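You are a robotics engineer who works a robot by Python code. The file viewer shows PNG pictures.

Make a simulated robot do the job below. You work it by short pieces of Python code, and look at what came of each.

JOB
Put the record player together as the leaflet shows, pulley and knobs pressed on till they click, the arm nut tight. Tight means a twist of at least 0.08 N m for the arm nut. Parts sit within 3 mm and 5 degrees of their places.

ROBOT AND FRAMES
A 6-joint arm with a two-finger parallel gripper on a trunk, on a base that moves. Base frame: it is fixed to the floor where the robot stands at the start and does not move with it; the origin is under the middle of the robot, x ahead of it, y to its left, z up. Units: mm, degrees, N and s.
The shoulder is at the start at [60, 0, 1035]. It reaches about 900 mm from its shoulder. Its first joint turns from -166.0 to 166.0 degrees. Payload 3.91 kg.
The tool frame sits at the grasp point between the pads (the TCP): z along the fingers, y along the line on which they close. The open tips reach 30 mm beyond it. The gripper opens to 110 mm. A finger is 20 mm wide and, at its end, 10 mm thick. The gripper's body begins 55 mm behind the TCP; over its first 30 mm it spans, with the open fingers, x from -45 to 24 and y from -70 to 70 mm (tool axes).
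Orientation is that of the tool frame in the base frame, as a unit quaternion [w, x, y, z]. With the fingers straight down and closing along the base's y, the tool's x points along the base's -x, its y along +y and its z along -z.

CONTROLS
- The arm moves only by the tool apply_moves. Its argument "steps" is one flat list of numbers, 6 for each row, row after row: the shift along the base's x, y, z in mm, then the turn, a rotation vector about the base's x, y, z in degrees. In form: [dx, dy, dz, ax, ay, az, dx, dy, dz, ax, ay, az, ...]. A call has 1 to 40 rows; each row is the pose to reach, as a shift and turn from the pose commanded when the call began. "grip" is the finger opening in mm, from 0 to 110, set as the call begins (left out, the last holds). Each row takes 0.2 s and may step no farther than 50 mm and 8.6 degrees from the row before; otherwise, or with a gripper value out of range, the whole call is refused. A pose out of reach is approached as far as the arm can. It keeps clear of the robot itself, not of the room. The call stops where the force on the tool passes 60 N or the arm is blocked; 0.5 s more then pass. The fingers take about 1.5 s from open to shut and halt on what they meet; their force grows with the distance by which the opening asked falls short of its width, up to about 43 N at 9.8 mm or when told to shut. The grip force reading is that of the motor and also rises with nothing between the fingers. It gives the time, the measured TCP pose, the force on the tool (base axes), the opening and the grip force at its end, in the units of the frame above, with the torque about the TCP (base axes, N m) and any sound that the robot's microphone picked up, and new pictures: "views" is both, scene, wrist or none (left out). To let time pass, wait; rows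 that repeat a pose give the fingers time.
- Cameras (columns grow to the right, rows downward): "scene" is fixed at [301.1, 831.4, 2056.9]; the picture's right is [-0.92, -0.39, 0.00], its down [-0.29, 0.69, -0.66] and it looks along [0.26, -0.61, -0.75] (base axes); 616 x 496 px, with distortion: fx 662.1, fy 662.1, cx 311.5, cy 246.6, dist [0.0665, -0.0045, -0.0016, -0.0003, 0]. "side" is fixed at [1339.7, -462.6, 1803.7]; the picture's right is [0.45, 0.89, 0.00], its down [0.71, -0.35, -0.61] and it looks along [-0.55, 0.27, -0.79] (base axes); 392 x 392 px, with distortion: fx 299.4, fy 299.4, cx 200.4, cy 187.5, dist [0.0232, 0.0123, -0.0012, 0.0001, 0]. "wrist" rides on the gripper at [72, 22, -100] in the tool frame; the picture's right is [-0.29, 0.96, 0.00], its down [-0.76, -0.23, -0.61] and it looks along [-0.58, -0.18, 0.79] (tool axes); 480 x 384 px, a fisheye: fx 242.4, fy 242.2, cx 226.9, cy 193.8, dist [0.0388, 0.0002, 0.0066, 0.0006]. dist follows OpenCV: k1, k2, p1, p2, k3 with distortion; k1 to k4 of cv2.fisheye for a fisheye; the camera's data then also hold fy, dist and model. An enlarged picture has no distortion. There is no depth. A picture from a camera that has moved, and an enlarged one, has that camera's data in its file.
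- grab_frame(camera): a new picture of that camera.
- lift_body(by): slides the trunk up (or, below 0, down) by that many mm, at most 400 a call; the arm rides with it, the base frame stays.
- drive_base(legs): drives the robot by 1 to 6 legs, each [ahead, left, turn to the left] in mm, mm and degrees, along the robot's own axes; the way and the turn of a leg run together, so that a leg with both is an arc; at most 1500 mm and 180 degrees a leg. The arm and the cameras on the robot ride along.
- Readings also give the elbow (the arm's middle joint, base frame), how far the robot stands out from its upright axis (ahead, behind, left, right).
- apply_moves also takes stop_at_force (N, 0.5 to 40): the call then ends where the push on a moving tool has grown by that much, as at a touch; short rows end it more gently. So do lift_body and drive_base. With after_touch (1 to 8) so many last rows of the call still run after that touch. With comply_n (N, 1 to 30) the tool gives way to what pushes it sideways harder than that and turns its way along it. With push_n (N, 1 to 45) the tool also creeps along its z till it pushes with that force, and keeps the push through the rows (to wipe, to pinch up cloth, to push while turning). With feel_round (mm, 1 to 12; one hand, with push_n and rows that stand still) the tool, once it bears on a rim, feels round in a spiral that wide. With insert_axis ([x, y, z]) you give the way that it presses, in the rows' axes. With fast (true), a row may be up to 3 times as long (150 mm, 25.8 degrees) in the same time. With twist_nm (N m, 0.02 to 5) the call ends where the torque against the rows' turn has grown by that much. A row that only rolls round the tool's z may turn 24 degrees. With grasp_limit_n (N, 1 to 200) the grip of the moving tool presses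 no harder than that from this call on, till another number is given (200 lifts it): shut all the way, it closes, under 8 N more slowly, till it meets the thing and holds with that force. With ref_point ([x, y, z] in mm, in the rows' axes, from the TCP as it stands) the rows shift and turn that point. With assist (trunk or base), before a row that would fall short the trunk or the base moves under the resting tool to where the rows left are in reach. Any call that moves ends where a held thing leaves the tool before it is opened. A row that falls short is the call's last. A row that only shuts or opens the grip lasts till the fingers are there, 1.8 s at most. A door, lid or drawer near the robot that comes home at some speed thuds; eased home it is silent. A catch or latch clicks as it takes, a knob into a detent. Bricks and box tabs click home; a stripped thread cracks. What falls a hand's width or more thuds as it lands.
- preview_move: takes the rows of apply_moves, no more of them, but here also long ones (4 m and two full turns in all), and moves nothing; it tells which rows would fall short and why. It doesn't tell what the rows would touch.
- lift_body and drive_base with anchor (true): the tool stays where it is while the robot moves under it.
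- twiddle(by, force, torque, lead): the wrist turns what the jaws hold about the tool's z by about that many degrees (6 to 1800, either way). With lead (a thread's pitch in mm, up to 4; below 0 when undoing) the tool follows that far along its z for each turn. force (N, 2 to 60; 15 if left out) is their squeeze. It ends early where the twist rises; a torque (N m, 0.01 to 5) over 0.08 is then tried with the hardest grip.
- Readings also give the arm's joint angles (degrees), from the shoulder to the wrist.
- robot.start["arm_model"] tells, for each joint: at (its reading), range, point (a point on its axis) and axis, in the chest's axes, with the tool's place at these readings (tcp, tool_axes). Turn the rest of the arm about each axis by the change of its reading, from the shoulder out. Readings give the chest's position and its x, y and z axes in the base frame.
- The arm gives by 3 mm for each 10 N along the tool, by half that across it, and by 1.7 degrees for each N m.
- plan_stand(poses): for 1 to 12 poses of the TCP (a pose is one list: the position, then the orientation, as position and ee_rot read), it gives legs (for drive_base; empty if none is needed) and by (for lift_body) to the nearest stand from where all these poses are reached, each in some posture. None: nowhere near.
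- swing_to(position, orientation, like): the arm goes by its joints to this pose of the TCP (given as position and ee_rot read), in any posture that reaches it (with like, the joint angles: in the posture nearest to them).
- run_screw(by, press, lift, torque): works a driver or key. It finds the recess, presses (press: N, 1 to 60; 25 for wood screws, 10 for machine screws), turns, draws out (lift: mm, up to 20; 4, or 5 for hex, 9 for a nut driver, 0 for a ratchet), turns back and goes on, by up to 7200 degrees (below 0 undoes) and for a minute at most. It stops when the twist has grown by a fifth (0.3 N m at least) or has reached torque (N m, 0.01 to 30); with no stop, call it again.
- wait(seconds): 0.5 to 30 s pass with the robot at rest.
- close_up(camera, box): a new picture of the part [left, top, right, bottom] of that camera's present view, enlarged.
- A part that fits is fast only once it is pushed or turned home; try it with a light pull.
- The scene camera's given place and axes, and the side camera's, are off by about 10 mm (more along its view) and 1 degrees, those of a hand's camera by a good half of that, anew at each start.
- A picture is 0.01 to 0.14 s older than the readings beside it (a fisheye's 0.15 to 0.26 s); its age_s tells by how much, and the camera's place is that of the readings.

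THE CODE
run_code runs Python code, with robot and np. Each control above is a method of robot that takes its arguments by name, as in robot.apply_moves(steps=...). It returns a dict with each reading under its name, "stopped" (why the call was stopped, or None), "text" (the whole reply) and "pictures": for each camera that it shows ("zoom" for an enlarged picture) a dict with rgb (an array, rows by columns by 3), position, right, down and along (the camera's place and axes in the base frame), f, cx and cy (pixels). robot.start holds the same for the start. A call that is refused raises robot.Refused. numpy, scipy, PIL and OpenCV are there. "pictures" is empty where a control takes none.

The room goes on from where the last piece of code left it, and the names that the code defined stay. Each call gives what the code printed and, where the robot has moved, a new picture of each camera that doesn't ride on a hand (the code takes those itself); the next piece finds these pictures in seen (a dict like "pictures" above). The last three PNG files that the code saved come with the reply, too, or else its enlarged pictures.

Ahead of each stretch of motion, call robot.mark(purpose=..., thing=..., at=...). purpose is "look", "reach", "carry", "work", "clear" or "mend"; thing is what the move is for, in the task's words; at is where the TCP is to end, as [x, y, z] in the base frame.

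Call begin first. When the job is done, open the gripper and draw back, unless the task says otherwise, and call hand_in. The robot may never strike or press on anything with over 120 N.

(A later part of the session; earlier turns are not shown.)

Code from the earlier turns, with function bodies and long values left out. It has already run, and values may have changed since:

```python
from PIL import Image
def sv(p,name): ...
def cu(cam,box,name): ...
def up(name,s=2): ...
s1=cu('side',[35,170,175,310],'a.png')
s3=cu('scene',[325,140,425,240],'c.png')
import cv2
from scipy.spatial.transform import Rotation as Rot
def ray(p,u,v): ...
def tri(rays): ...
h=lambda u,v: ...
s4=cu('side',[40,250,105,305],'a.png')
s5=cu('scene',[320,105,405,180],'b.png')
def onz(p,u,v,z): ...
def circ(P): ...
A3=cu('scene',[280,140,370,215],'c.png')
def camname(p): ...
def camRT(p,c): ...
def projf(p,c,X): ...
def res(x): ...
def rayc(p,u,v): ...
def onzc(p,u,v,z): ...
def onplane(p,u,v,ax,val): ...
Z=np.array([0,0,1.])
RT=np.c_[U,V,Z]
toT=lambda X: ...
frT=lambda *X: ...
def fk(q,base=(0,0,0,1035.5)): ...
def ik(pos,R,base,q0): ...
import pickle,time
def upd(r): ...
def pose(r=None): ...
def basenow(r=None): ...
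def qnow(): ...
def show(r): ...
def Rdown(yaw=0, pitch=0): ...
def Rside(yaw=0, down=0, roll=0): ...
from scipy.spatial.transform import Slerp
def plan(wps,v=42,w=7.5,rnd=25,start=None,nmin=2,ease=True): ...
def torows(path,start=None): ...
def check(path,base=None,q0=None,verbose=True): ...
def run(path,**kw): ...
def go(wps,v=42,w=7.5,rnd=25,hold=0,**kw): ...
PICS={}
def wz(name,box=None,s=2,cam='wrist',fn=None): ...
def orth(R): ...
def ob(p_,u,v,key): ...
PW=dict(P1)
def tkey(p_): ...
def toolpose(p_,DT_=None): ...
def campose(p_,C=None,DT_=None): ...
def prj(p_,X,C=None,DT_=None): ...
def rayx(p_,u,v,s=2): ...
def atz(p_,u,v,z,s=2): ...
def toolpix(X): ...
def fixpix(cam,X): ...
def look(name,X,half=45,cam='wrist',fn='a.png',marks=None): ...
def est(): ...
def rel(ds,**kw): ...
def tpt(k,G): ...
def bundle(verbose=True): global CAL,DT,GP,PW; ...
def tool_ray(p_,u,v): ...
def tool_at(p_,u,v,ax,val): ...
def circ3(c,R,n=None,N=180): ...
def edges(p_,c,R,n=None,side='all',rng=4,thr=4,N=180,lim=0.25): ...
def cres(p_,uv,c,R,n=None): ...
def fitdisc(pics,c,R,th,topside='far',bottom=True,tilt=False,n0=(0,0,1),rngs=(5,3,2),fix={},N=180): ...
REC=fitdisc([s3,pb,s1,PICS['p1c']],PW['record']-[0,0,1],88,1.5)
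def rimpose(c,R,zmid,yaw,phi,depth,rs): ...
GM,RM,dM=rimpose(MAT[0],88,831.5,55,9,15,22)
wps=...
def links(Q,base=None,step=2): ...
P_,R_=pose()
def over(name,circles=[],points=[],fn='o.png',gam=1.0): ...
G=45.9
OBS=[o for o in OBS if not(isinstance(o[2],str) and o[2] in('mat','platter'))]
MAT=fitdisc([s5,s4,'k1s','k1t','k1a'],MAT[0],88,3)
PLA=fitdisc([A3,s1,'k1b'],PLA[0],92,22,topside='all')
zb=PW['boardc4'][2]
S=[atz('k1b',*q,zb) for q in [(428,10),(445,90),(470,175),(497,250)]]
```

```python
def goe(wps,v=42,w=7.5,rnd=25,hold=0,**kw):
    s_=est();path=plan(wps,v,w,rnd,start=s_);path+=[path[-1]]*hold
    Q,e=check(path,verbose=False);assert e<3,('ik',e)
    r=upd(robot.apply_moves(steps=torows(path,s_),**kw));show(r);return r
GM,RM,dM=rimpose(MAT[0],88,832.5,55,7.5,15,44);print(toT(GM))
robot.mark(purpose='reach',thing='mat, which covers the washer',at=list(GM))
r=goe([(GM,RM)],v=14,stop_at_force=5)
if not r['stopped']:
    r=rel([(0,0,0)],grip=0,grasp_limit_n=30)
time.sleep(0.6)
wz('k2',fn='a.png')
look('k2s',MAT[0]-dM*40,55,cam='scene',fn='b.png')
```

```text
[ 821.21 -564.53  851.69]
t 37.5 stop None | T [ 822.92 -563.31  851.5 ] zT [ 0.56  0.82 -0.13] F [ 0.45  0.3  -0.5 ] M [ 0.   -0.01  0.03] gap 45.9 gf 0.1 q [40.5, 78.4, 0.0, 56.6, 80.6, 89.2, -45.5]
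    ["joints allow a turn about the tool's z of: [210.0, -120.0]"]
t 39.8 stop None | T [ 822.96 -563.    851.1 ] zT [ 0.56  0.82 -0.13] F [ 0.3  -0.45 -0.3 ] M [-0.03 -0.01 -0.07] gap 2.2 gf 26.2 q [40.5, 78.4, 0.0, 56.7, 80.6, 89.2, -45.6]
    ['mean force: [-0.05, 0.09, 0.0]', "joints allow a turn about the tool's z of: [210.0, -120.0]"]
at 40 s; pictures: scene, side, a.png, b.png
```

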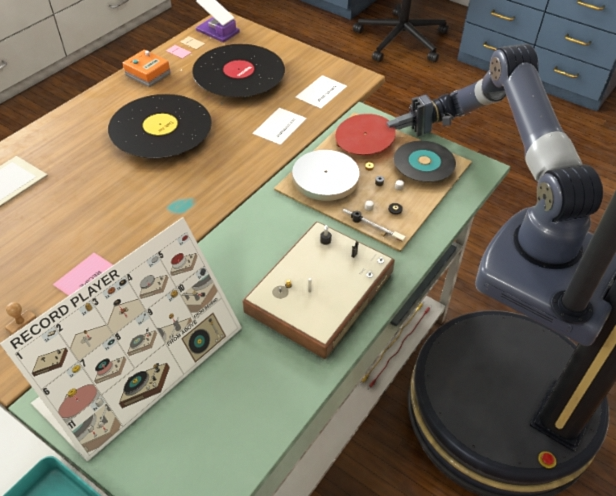

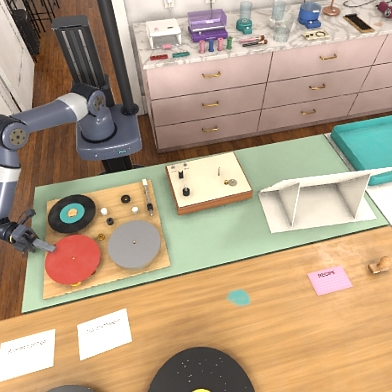

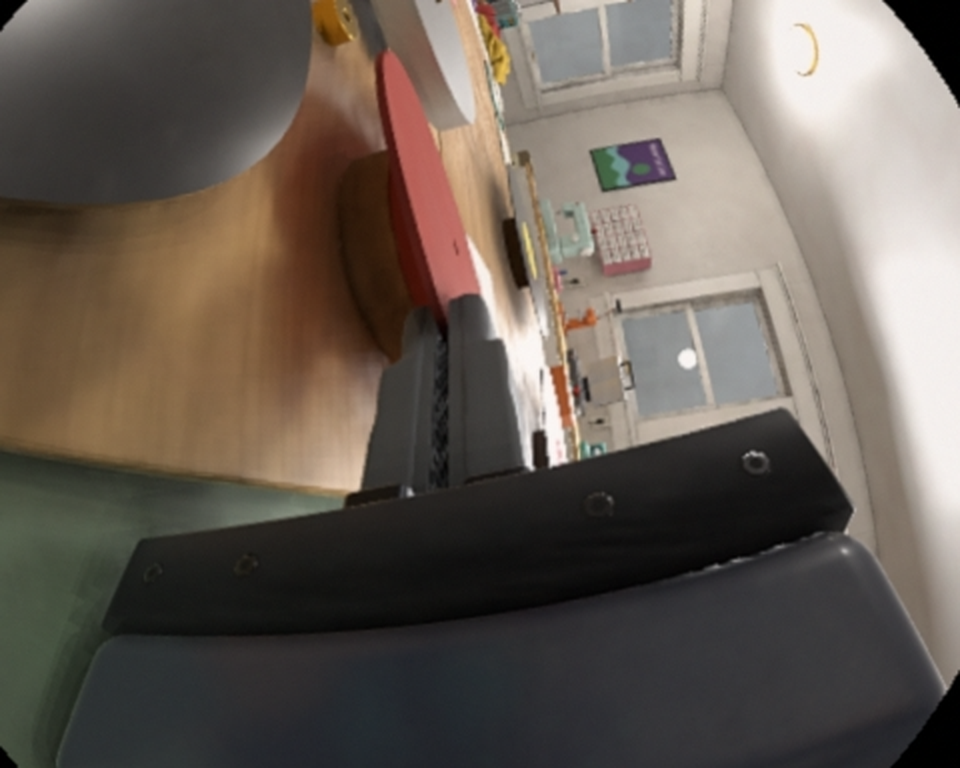

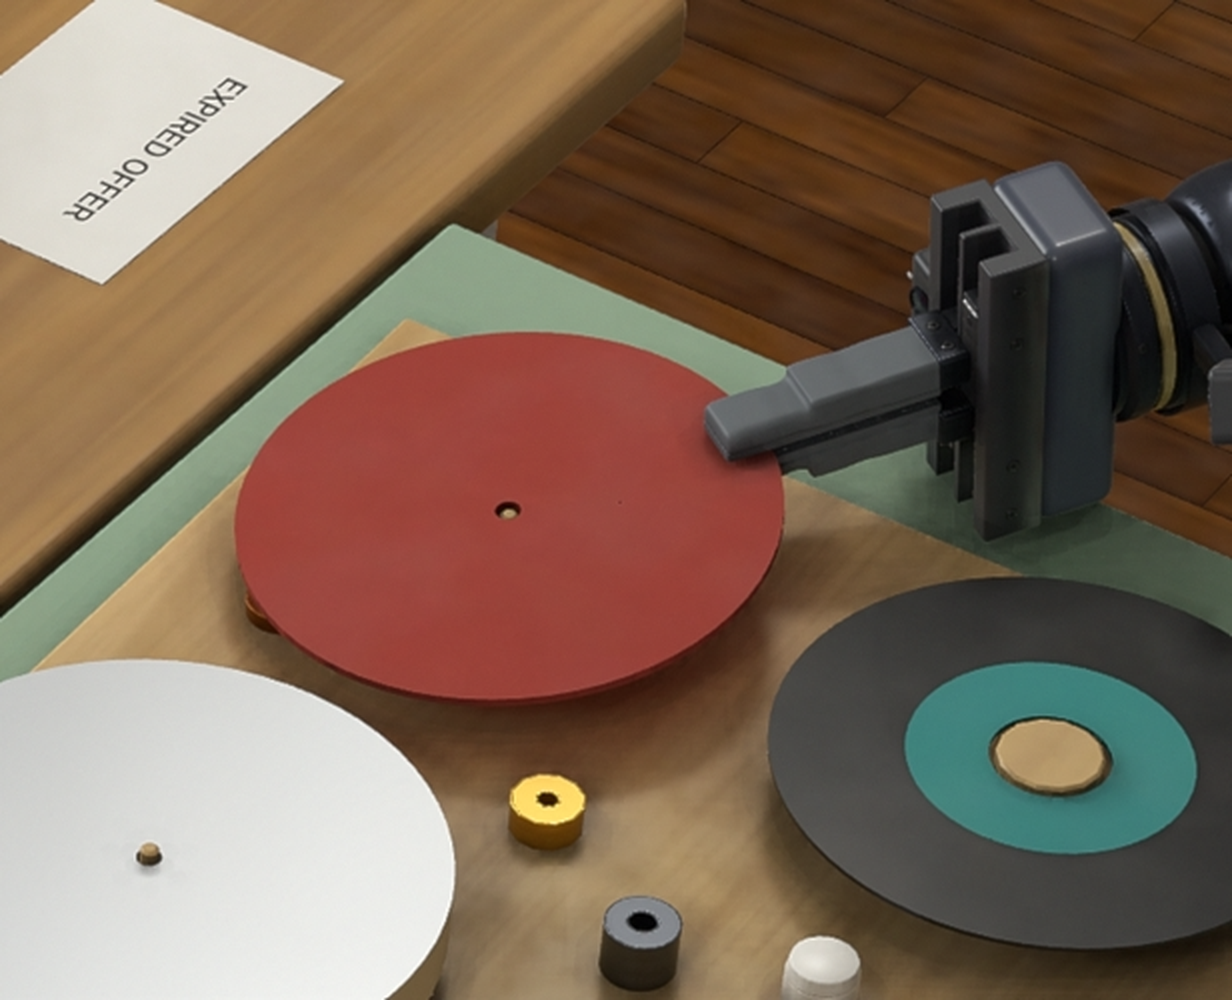

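```python
wz('k2b',[160,0,250,90]);over('k2b',[(PLA[0]-22*Z,92),(PLA[0]*[1,1,0]+808*Z,29)],fn='a.png',gam=.5)
def boxpts(lo,hi,n=(3,5,3)):
    return np.array(np.meshgrid(*[np.linspace(a,b,k) for a,b,k in zip(lo,hi,n)])).reshape(3,-1).T
def handpts(gap):
    g_=gap/2;P={'rail':boxpts((-23,-55,-80),(24,55,-55)),'body':boxpts((-24,-55,-108),(24,55,-80)),'box':boxpts((-45,-16,-105),(-24,16,-60),(2,2,2)),'cam':boxpts((60,6,-128),(98,44,-92),(2,2,2))}
    P['fing']=np.vstack([boxpts((-10,s*g_,0),(10,s*(g_+10),30),(3,2,3)) for s in (1,-1)]+[boxpts((-10,s*g_,-55),(10,s*(g_+15),0),(2,2,4)) for s in (1,-1)])
    return P
def sbox(X,lo,hi):
    c=(np.array(lo)+hi)/2;e=(np.array(hi)-lo)/2;q=np.abs(X-c)-e;return np.linalg.norm(np.maximum(q,0),axis=1)+np.minimum(q.max(1),0)
def scyl(X,c,R,z0,z1):
    q=np.c_[np.hypot(X[:,0]-c[0],X[:,1]-c[1])-R,np.abs(X[:,2]-(z0+z1)/2)-(z1-z0)/2];return np.linalg.norm(np.maximum(q,0),axis=1)+np.minimum(q.max(1),0)
def sobox(X,c,ang,half,z0,z1):
    Y=Rot.from_euler('z',-ang,degrees=True).apply(X-[c[0],c[1],0]);return sbox(Y,(-half[0],-half[1],z0),(half[0],half[1],z1))
def sleaf(X):
    Y=Rot.from_euler('z',6,degrees=True).apply(X-[745,243,800]);n=np.array([-263,0,149.]);n/=np.linalg.norm(n)
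    return np.maximum(sbox(Y,(0,0,0),(190,420,266)),Y@n)
OB={'table':lambda X:sbox(X,(490,-648,770),(1800,680,801)),'board':lambda X:sobox(X,(779.5,-380),1.4,(199,208),800,808),
'plinth':lambda X:sobox(X,(662,52),1.8,(113,152),800,858),'leaflet':sleaf,
'platter':lambda X:scyl(X,(874.6,-272.5),92,822,849),'record':lambda X:scyl(X,(685,-489),88,830,835),'matstand':lambda X:scyl(X,(879.6,-481),44,808,838),
'post':lambda X:scyl(X,(720.5,-51),16,858,912),'rest':lambda X:scyl(X,(625,-54),11,858,900),'spindle':lambda X:scyl(X,(659.7,99.9),4,858,902),
'pulley':lambda X:scyl(X,(709,116),6.5,858,875),'pin':lambda X:scyl(X,(712.4,142),3,858,873),'shafts':lambda X:sbox(X,(570,-80,858),(580,-18,871)),
'tonearm':lambda X:sbox(X,(582,-212,808),(765,-187,834)),'nut':lambda X:scyl(X,(805,-392),12,808,821),'cw':lambda X:scyl(X,(748.8,-354.6),12,808,828),
'knobA':lambda X:scyl(X,(696,-373.5),12,808,827),'knobB':lambda X:scyl(X,(720.5,-257),12,808,827),'idler':lambda X:scyl(X,(657.5,-287),19,808,824)}
def clear(Q,gap=10,disc=None,base=None,skip=(),thr=30):
    base=base or basenow();HP=handpts(gap);best={}
    if disc: HP['held']=np.vstack([[(r_*np.cos(t),y,disc[0]+r_*np.sin(t)) for t in np.linspace(0,2*np.pi,24) for r_ in (disc[1],disc[1]*.66,disc[1]*.33)] for y in (-disc[2]/2,disc[2]/2)])
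    Rb=Rot.from_euler('z',base[2],degrees=True).as_matrix()
    for i,q in enumerate(Q):
        p_,R_,pp=fk(q,base);S={k:((v@R_.T+p_)@RT,0) for k,v in HP.items()}
        S['wrist']=((p_+np.outer(np.linspace(-215,-130,5),R_[:,2]))@RT,46)
        S['fore']=((pp[4]+np.outer(np.linspace(0,1,10),pp[2]-pp[4]))@RT,52)
        for k,(X,rad) in S.items():
            for n,f in OB.items():
                if n in skip: continue
                d=f(X).min()-rad
                if d<best.get((k,n),(thr,))[0]: best[(k,n)]=(round(float(d),1),i)
            Y=(X@RT.T-[base[0],base[1],base[3]])@Rb
            d=min(sbox(Y,(-200,-140,-310),(175,140,-160)).min(),scyl(Y,(60,0),75,-165,60).min(),sbox(Y,(-260,-90,-900),(-90,90,500)).min())-rad
            if d<best.get((k,'self'),(thr,))[0]: best[(k,'self')]=(round(float(d),1),i)
    print('clearances',best)
PK=frT(547,330,801.5);yawK=20;dK=frT(np.cos(np.radians(yawK)),np.sin(np.radians(yawK)),0)
P_,R_=est();cz=(R_.T@(MAT[0]-P_));print('mat centre in tool',cz)
GK=PK-dK*cz[2]
wps=[(P_+Z*45,Rside(55,7.5)),(frT(770,-470,990),Rside(50,28)),(frT(720,-300,1070),Rside(30,55)),(frT(640,-60,1080),Rside(15,55)),(frT(500,190,1010),Rside(20,28)),(GK+Z*70-dK*0,Rside(yawK,3)),(GK+Z*18,Rside(yawK,1))]
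path=plan(wps,start=est());Q,e=check(path);links(Q,step=3);clear(Q,3,(cz[2],88,3))
print(robot.preview_move(steps=torows(path,est()))['text'])
```

```text
mat centre in tool [ -0.27  -4.6  100.89]
rows 30 ik err 102.0 qmin [-92.   9.   2. -82.  32. -45.] qmax [ 40. 103. 104.  81.  89. 172.] end [-92. 103.   2. -82.  82. 172.] maxstep 46.0
[ 40.  77.  58.  81.  89. -45.] tcp [ 823. -563.  864.] wrist [ 707. -730.  891.] elbow [ 542. -588. 1148.] cam [ 709. -601.  899.]
[ 37.  53.  81.  76.  75. -42.] tcp [ 791. -506.  953.] wrist [ 672. -658. 1024.] elbow [ 496. -525. 1279.] cam [ 681. -530. 1009.]
[ 24.  28. 100.  68.  53. -21.] tcp [ 753. -411. 1018.] wrist [ 635. -524. 1142.] elbow [ 410. -422. 1370.] cam [ 656. -405. 1097.]
[  0.  12. 102.  29.  38.  40.] tcp [ 721. -304. 1066.] wrist [ 618. -365. 1233.] elbow [ 324. -362. 1397.] cam [ 650. -262. 1160.]
[-23.   9. 104.  -0.  32.  90.] tcp [ 683. -188. 1075.] wrist [ 574. -234. 1243.] elbow [ 300. -352. 1400.] cam [ 618. -138. 1169.]
[-46.  14.  97. -26.  41. 135.] tcp [ 644.  -72. 1079.] wrist [ 530. -104. 1247.] elbow [ 318. -320. 1396.] cam [ 586.  -14. 1173.]
[-64.  22.  96. -52.  41. 172.] tcp [ 588.   33. 1054.] wrist [ 450.  -10. 1199.] elbow [ 326. -263. 1384.] cam [ 515.   85. 1141.]
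[-75.  34.  82. -54.  48. 172.] tcp [ 538.  142. 1037.] wrist [ 398.   93. 1178.] elbow [ 324. -186. 1352.] cam [ 455.  191. 1116.]
[-84.  54.  60. -60.  60. 172.] tcp [496. 248. 985.] wrist [ 337.  206. 1108.] elbow [ 307.  -86. 1273.] cam [ 399.  300. 1045.]
[-92.  99.   2. -81.  85. 172.] tcp [455. 344. 876.] wrist [253. 325. 909.] elbow [ 265.    2. 1005.] cam [349. 410. 890.]
[-92. 103.   2. -82.  82. 172.] tcp [453. 341. 830.] wrist [253. 315. 863.] elbow [265.  -1. 981.] cam [345. 403. 839.]
clearances {('rail', 'table'): (15.8, 0), ('rail', 'board'): (14.7, 0), ('body', 'table'): (19.0, 0), ('fing', 'matstand'): (29.5, 0), ('held', 'platter'): (29.7, 0), ('held', 'record'): (28.8, 0), ('held', 'matstand'): (8.2, 0), ('held', 'post'): (16.5, 15), ('held', 'table'): (-15.0, 29), ('fing', 'table'): (13.9, 29)}
would fall short: row 20, 21, 22, 23, 24, 25, 26, 27, 28, 29, 30 (row 20: joint 6 at its end (1 is at the shoulder); short by 32.0 mm and 3.0 degrees; another posture of the arm reaches the last pose; with assist the robot looks for a place from which the rows are in reach)
at 40 s; pictures: scene, side, a.png
```

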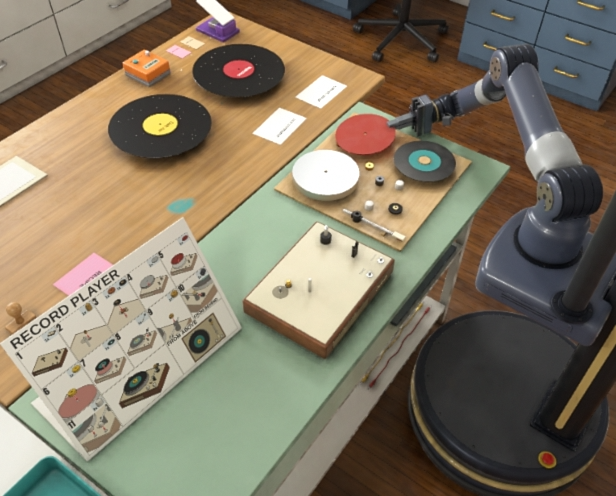

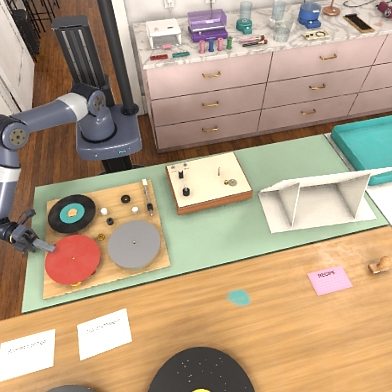

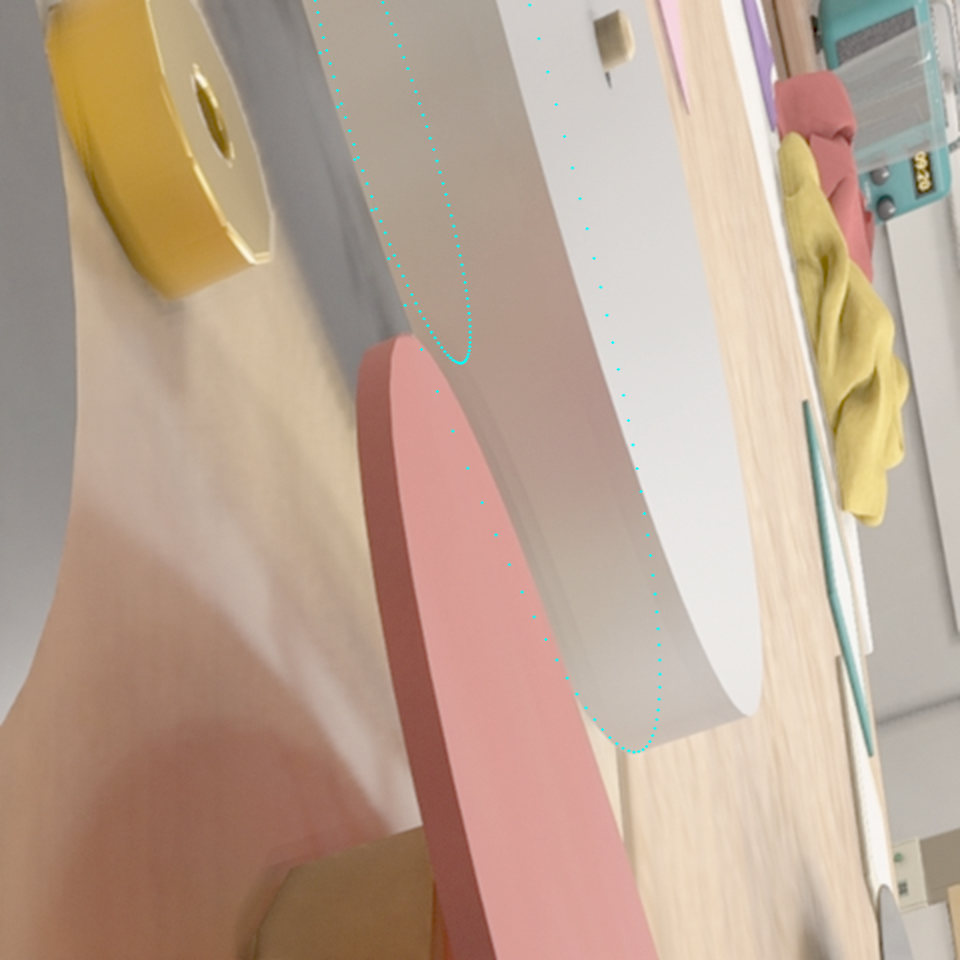

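```python
REC=fitdisc([s3,'k1s','k1t','k2s',PICS['p1c']],REC[0]+Z,87.5,1.5,bottom=False)
P_,R_=est();sc_=101.3
cM=REC[0]-dM*26;ph=6.3
Rk=Rside(55,ph)
far=np.array([cM[0],cM[1],REC[0][2]+1.5+1.0])+dM*88
GK=far-Rk[:,2]*(88+sc_);print(toT(GK))
wps=[(P_+Z*32,R_),(P_*.45+GK*.55+Z*40,Rk),(GK+Z*25,Rk),(GK+Z*6,Rk)]
path=plan(wps,start=est(),v=28);Q,e=check(path);links(Q,step=4);clear(Q,3,(sc_,88,3))
robot.mark(purpose='carry',thing='mat, set aside on the record to free the washer',at=list(GK))
r=goe(wps,v=28)
time.sleep(0.6)
look('k3s',cM,55,cam='scene',fn='a.png');look('k3t',cM,40,cam='side',fn='b.png');wz('k3',[120,10,300,190],fn='c.png')
P_,R_=est()
M3=fitdisc(['k3s','k3t'],P_+R_@[0,1.5,sc_],88,3,tilt=True,n0=R_[:,1],rngs=(8,4,2));print(R_.T@(M3[0]-P_),R_.T@M3[3])
```

```text
disc c [ 684.97 -488.82  832.62] R 87.34 th 1.50 n [-0.0, -0.0, 1.0] npts [49, 91, 36, 62, 115] med 0.10
[ 612.61 -592.16  855.9 ]
rows 11 ik err 0.0 qmin [ 40.  66.  57.  64.  89. -66.] qmax [ 61.  77.  85.  81.  96. -45.] end [ 61.  68.  85.  64.  96. -66.] maxstep 5.0
[ 40.  77.  57.  81.  89. -45.] tcp [ 823. -563.  860.] wrist [ 708. -730.  886.] elbow [ 542. -589. 1144.] cam [ 709. -602.  895.]
[ 48.  68.  73.  76.  93. -53.] tcp [ 738. -575.  891.] wrist [ 621. -742.  914.] elbow [ 497. -605. 1197.] cam [ 623. -613.  924.]
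[ 59.  66.  85.  66.  96. -63.] tcp [ 630. -590.  882.] wrist [ 513. -757.  904.] elbow [ 441. -637. 1211.] cam [ 515. -628.  915.]
[ 61.  68.  85.  64.  96. -66.] tcp [ 613. -592.  862.] wrist [ 496. -759.  884.] elbow [ 435. -649. 1197.] cam [ 498. -630.  895.]
clearances {('rail', 'table'): (11.8, 0), ('rail', 'board'): (12.7, 0), ('body', 'table'): (14.9, 0), ('fing', 'matstand'): (28.3, 0), ('held', 'board'): (26.8, 0), ('held', 'platter'): (29.2, 0), ('held', 'record'): (4.7, 10), ('held', 'matstand'): (4.3, 0), ('held', 'nut'): (27.0, 0), ('fing', 'record'): (15.4, 10)}
t 42.4 stop None | T [ 609.99 -593.67  862.4 ] zT [ 0.57  0.81 -0.11] F [-1.1  -0.14 -0.8 ] M [-0.07  0.01  0.03] gap 2.2 gf 26.6 q [61.2, 68.3, 0.0, 84.5, 63.6, 96.1, -65.7]
    ["joints allow a turn about the tool's z of: [230.0, -100.0]"]
disc c [ 669.95 -511.47  853.09] R 87.82 th 3.28 n [0.065, 0.091, 0.994] npts [82, 88, 58, 68] med 0.08
[ -1.65   1.61 102.14] [0.   1.   0.01]
at 42 s; pictures: scene, side, a.png, b.png, c.png
```

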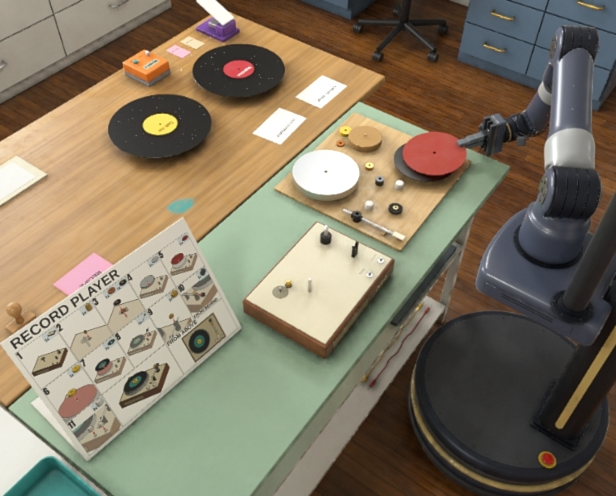

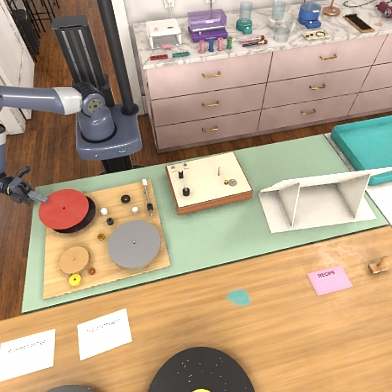

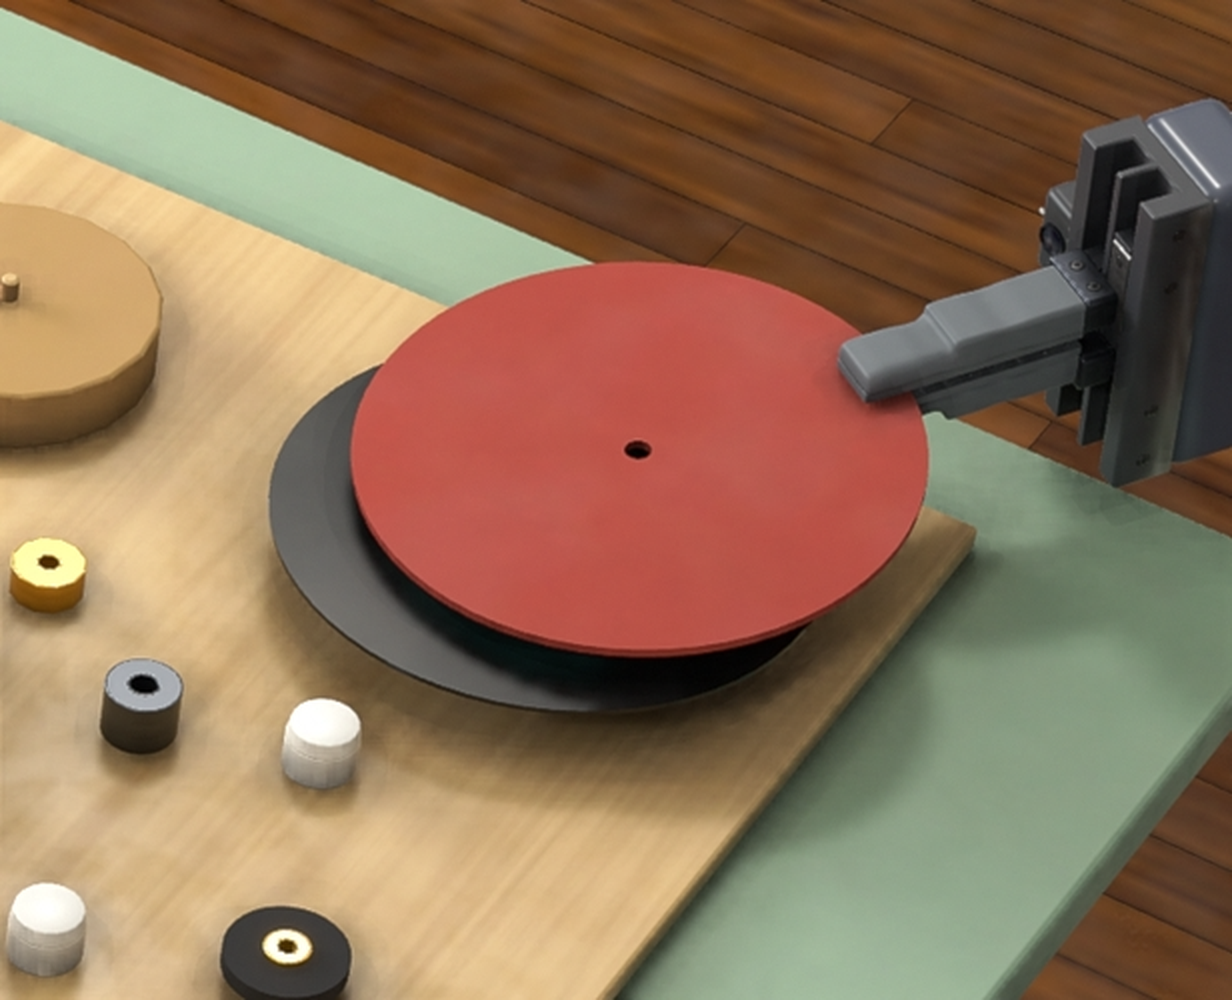

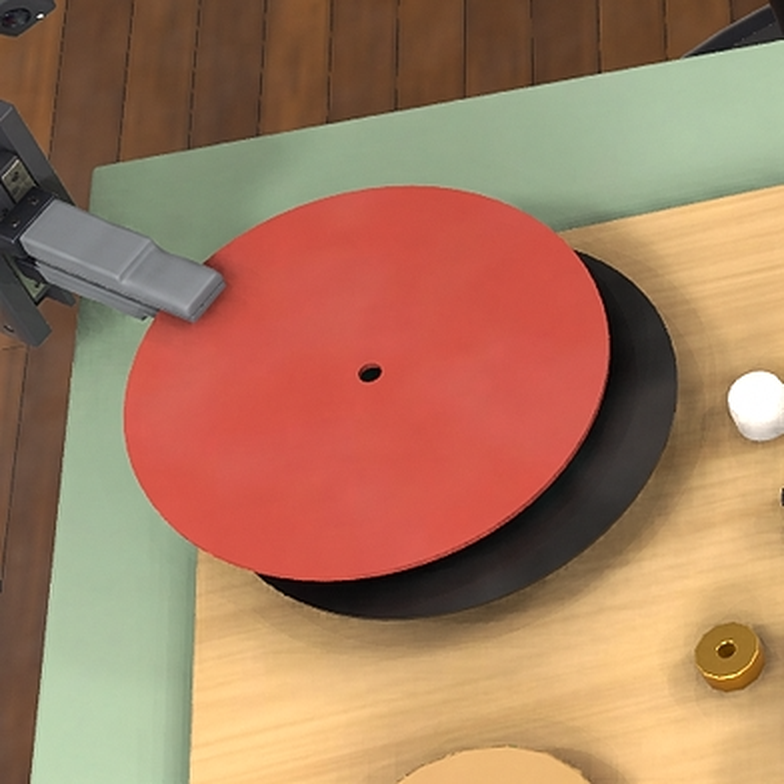

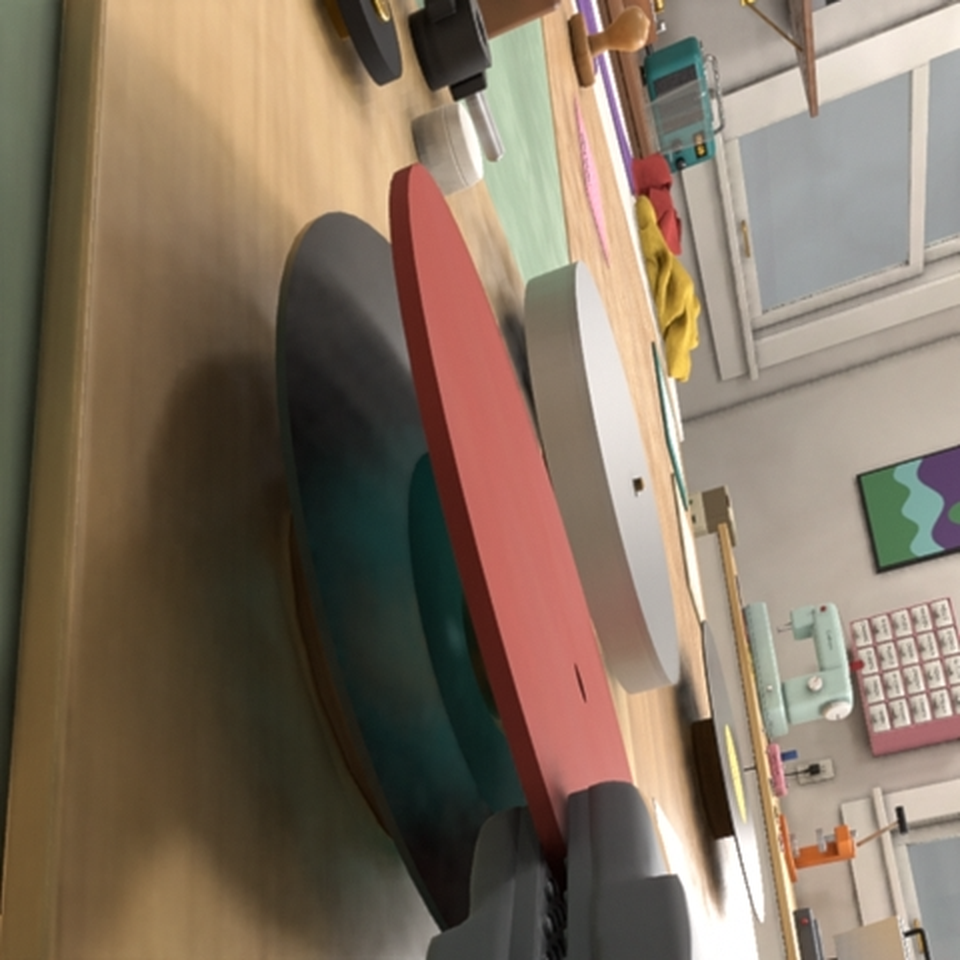

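```python
r=rel([(0,0,-z) for z in (2,4,5.5,6.7)],stop_at_force=3)
robot.mark(purpose='clear',thing='mat',at=list(pose()[0]-dM*35))
r=rel([(0,0,0)],grip=52)
time.sleep(0.5)
look('k4s',cM,55,cam='scene',fn='a.png')
WP=frT(930,-428,814)
look('w0s',WP*.5+frT(945,-495,818)*.5,36,cam='scene',fn='b.png');look('w0t',WP*.5+frT(945,-495,818)*.5,24,cam='side',fn='c.png')
```

```text
t 43.4 stop None | T [ 610.34 -593.39  857.9 ] zT [ 0.57  0.81 -0.11] F [ 0.07  0.63 -0.2 ] M [-0.07  0.04  0.04] gap 2.2 gf 26.8 q [61.2, 69.1, 0.0, 84.1, 63.6, 95.8, -66.1]
    ["joints allow a turn about the tool's z of: [230.0, -100.0]"]
t 44.4 stop None | T [ 610.55 -593.85  857.9 ] zT [ 0.57  0.81 -0.11] F [-0.84  1.04  0.  ] M [-0.01  0.03 -0.03] gap 52.1 gf 0.1 q [61.2, 69.1, 0.0, 84.0, 63.6, 95.8, -65.9]
    ['mean force: [-0.13, 0.28, -0.45]', "joints allow a turn about the tool's z of: [230.0, -100.0]"]
at 44 s; pictures: scene, side, a.png, b.png, c.png
```

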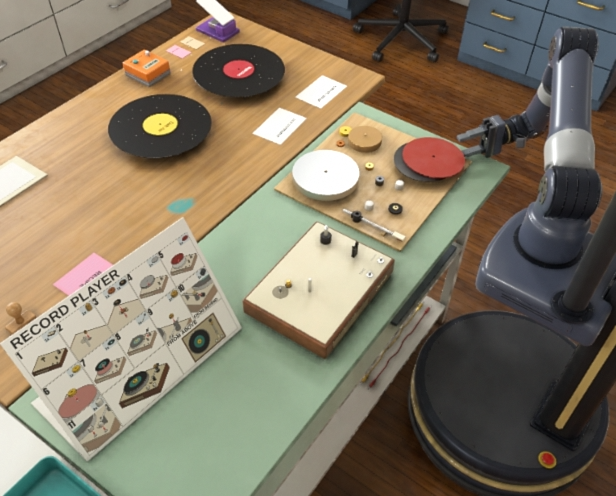

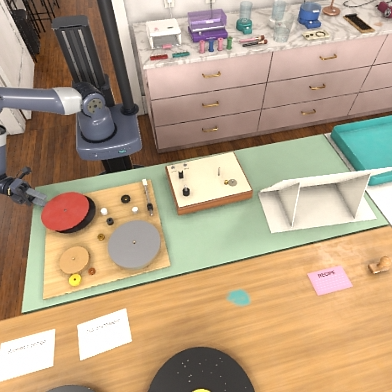

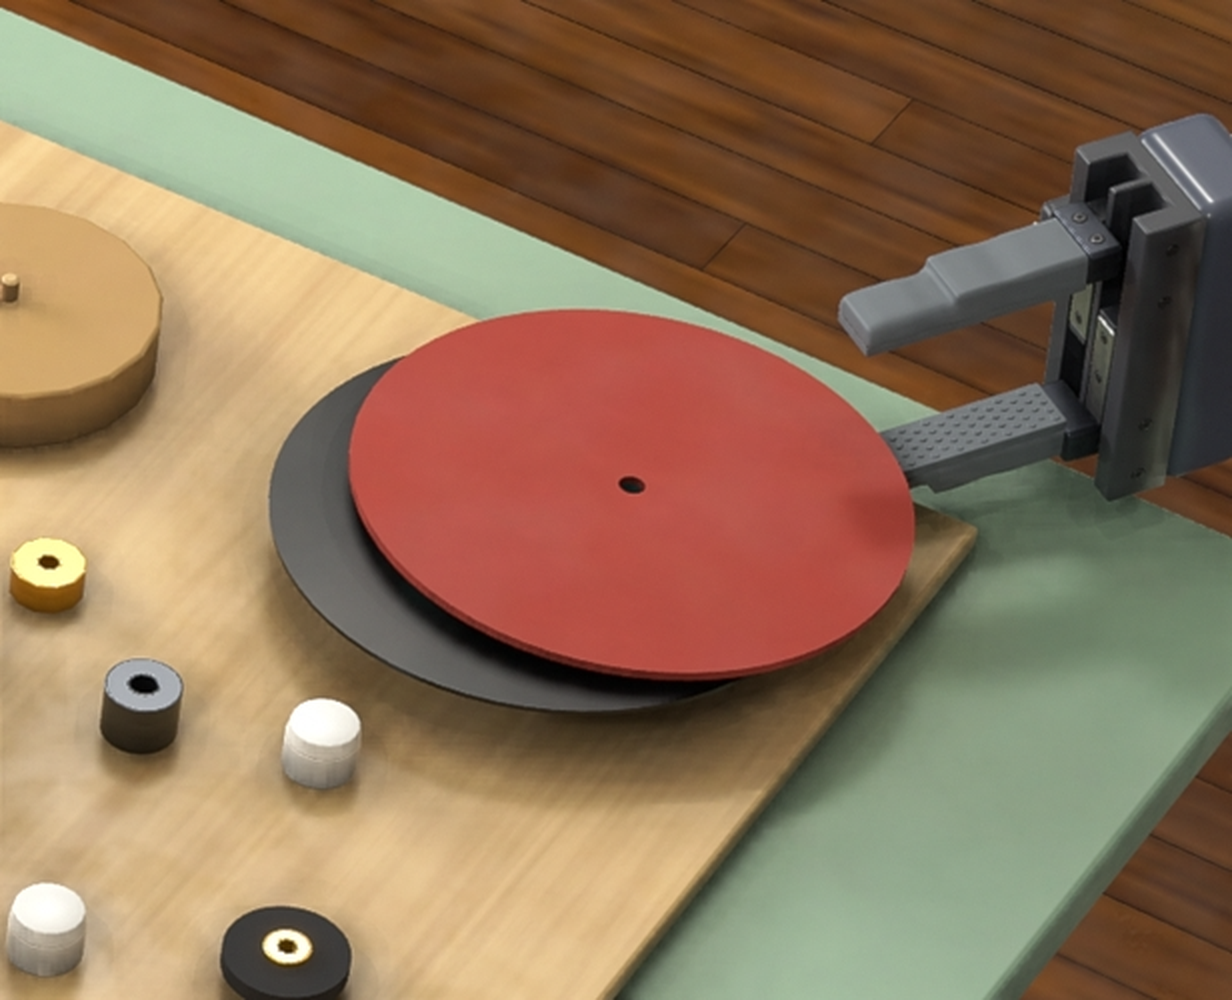

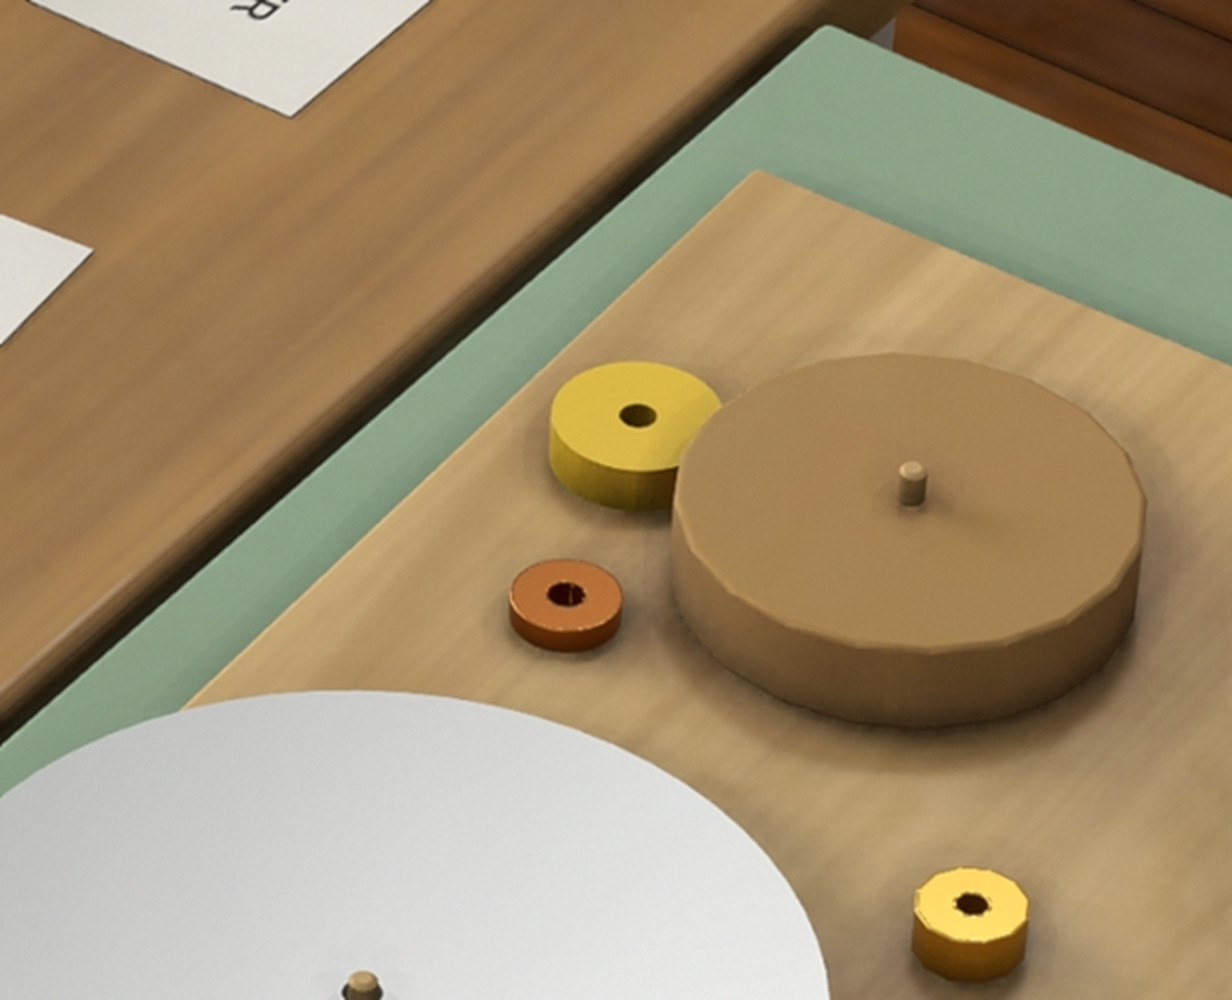

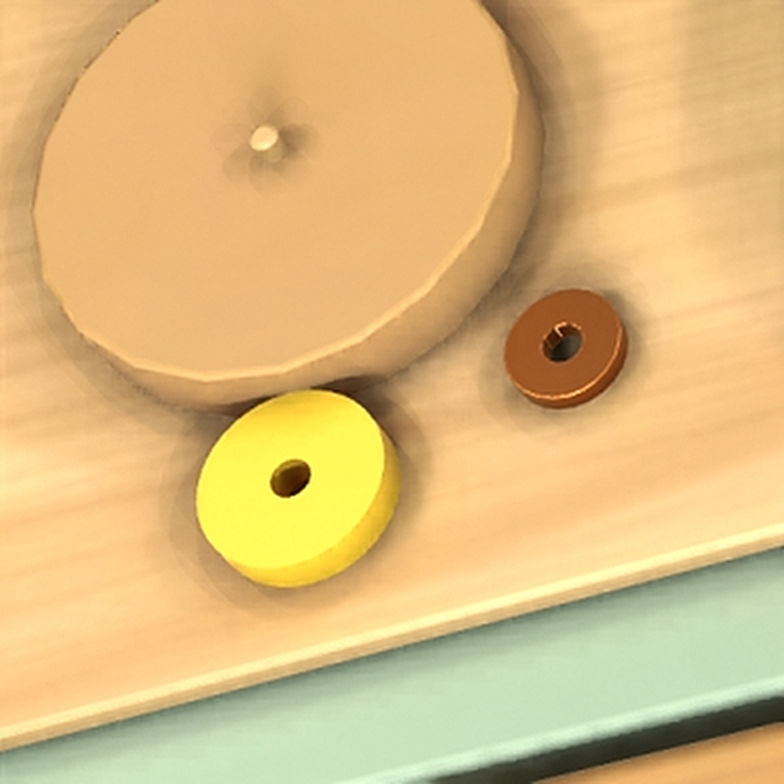

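```python
look('k4t',cM,40,cam='side',fn='a.png');wz('k4',[120,10,300,190],fn='c.png')
M4=fitdisc(['k4s','k4t'],M3[0]*[1,1,0]+Z*839.5,88,3,tilt=True,n0=-dM*.06+Z,rngs=(10,5,2))
P_,R_=est();nr=M4[0]-dM*88;nr[2]=M4[0][2]-3-(M4[3]@(nr-M4[0])*1-M4[3][2]*(nr-M4[0])[2])/M4[3][2];print('near rim underside',toT(nr),'in tool',R_.T@(nr-P_))
ob('w0s',566,594,'washer');ob('w0t',562,341,'washer');ob('w0s',637,415,'adapter');ob('w0t',291,478,'adapter');ob('w0s',912,469,'matpeg');ob('w0t',264,136,'matpeg')
for k in ('washer','adapter'):
    PW[k]=tri([rayx(p_,*uv,s=1) for p_,uv,kk in OBS if isinstance(kk,str) and kk==k])[0];print(k,toT(PW[k]))
WAS=fitdisc(['w0s','w0t'],PW['washer'],12,6,topside='all',N=60)
ADA=fitdisc(['w0s','w0t'],PW['adapter'],18.5,10,topside='all',N=60)
```

```text
disc c [ 670.53 -511.92  838.32] R 87.99 th 0.99 n [-0.014, -0.035, 0.999] npts [90, 93, 56, 70] med 0.10
near rim underside [ 620.06 -584.01  832.12] in tool [ -2.15 -24.14  16.28]
washer [ 929.8  -427.97  815.19]
adapter [ 948.21 -481.43  819.96]
disc c [ 930.02 -428.16  814.75] R 11.95 th 5.73 n [0.0, 0.0, 1.0] npts [57, 56, 25, 25] med 0.09
disc c [ 948.06 -481.64  819.8 ] R 18.58 th 10.89 n [-0.0, 0.0, 1.0] npts [48, 60, 17, 24] med 0.04
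at 44 s; pictures: a.png, c.png
```

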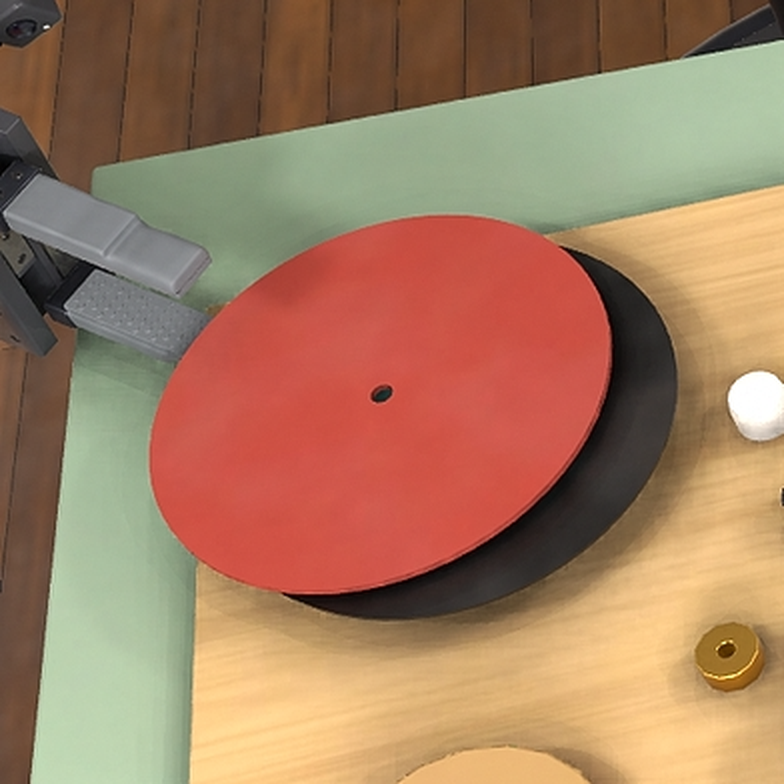

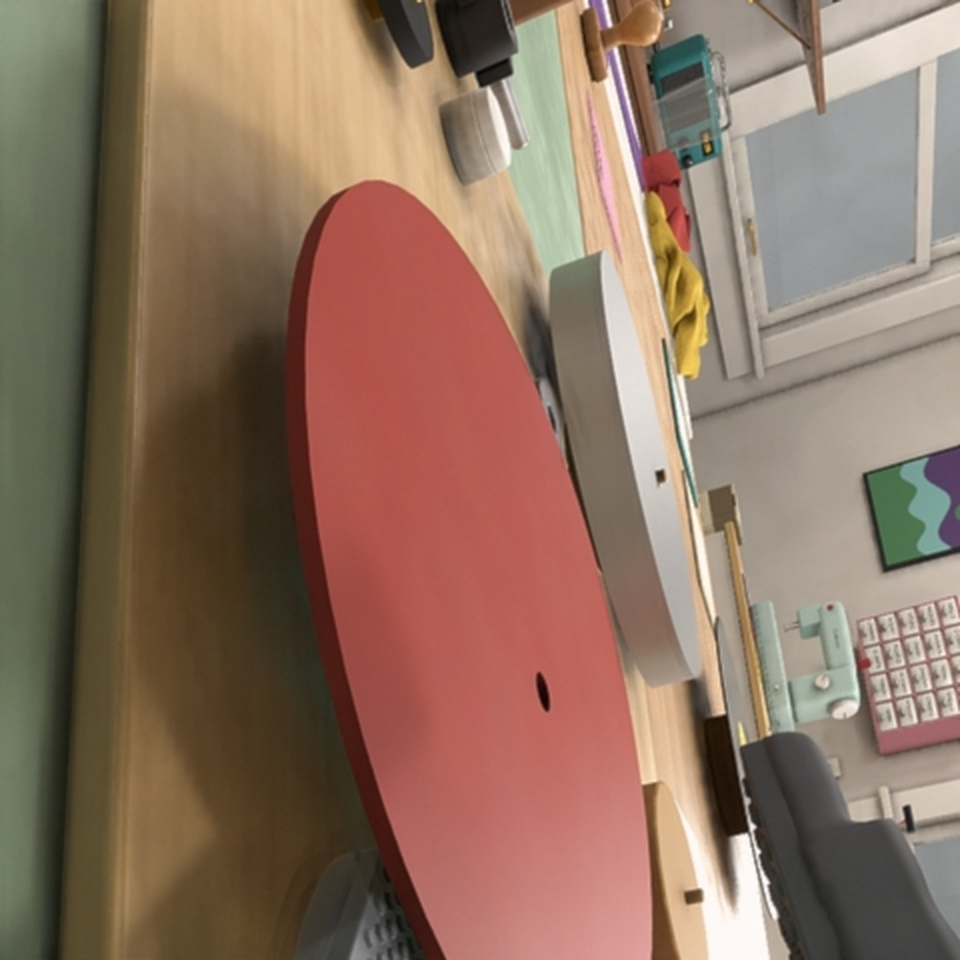

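```python
dMT=toT(dM)
r=rel([tuple(-dMT*s+[0,0,z]) for s,z in ((4,0),(14,0),(28,0),(38,8))],grip=56)
W=WAS[0];RW=Rdown(45)
robot.mark(purpose='reach',thing='washer',at=[W[0],W[1],841.5])
P_,R_=est();sl=Slerp([0,1],Rot.from_matrix([R_,RW]))
wps=[(P_+Z*70,sl(.1).as_matrix()),(frT(760,-510,960),sl(.65).as_matrix()),(frT(915,-435,920),RW),(W*[1,1,0]+Z*872,RW)]
path=plan(wps,start=est());Q,e=check(path);OB['record']=lambda X:np.minimum(scyl(X,(685,-489),88,830,835),scyl(X,(670.5,-512),88,831,842));clear(Q,40)
r=goe(wps,grip=36)
time.sleep(0.6)
PW['washer']=WAS[0];PW['adapter']=ADA[0]
look('w1',W*.7+ADA[0]*.3,95,fn='a.png',marks=['washer','adapter','matpeg'])
```

```text
t 46.2 stop None | T [ 590.53 -623.1   864.1 ] zT [ 0.57  0.81 -0.11] F [ 0.18 -0.37  0.  ] M [ 0.   -0.02 -0.02] gap 56.3 gf 0.1 q [65.2, 69.1, 0.0, 80.8, 60.4, 99.0, -63.9]
    ["joints allow a turn about the tool's z of: [230.0, -100.0]"]
rows 18 ik err 0.0 qmin [  6.  47.  31.   0.  76. -65.] qmax [ 65.  71.  82.  59. 100. -51.] end [  6.  71.  31.   0.  77. -51.] maxstep 7.0
clearances {('fing', 'record'): (23.2, 0), ('fing', 'matstand'): (22.0, 17)}
t 50.8 stop None | T [ 930.59 -425.04  872.8 ] zT [ 0.  0. -1.] F [-0.01  0.51 -0.4 ] M [ 0.   -0.02  0.  ] gap 36.4 gf 0.0 q [5.5, 71.0, 0.0, 31.7, 0.1, 77.1, -50.6]
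    ["joints allow a turn about the tool's z of: [220.0, -120.0]"]
  pred w1 washer [622. 555.]
  pred w1 adapter [270. 517.]
  pred w1 matpeg [397.  56.]
at 51 s; pictures: scene, side, a.png
```

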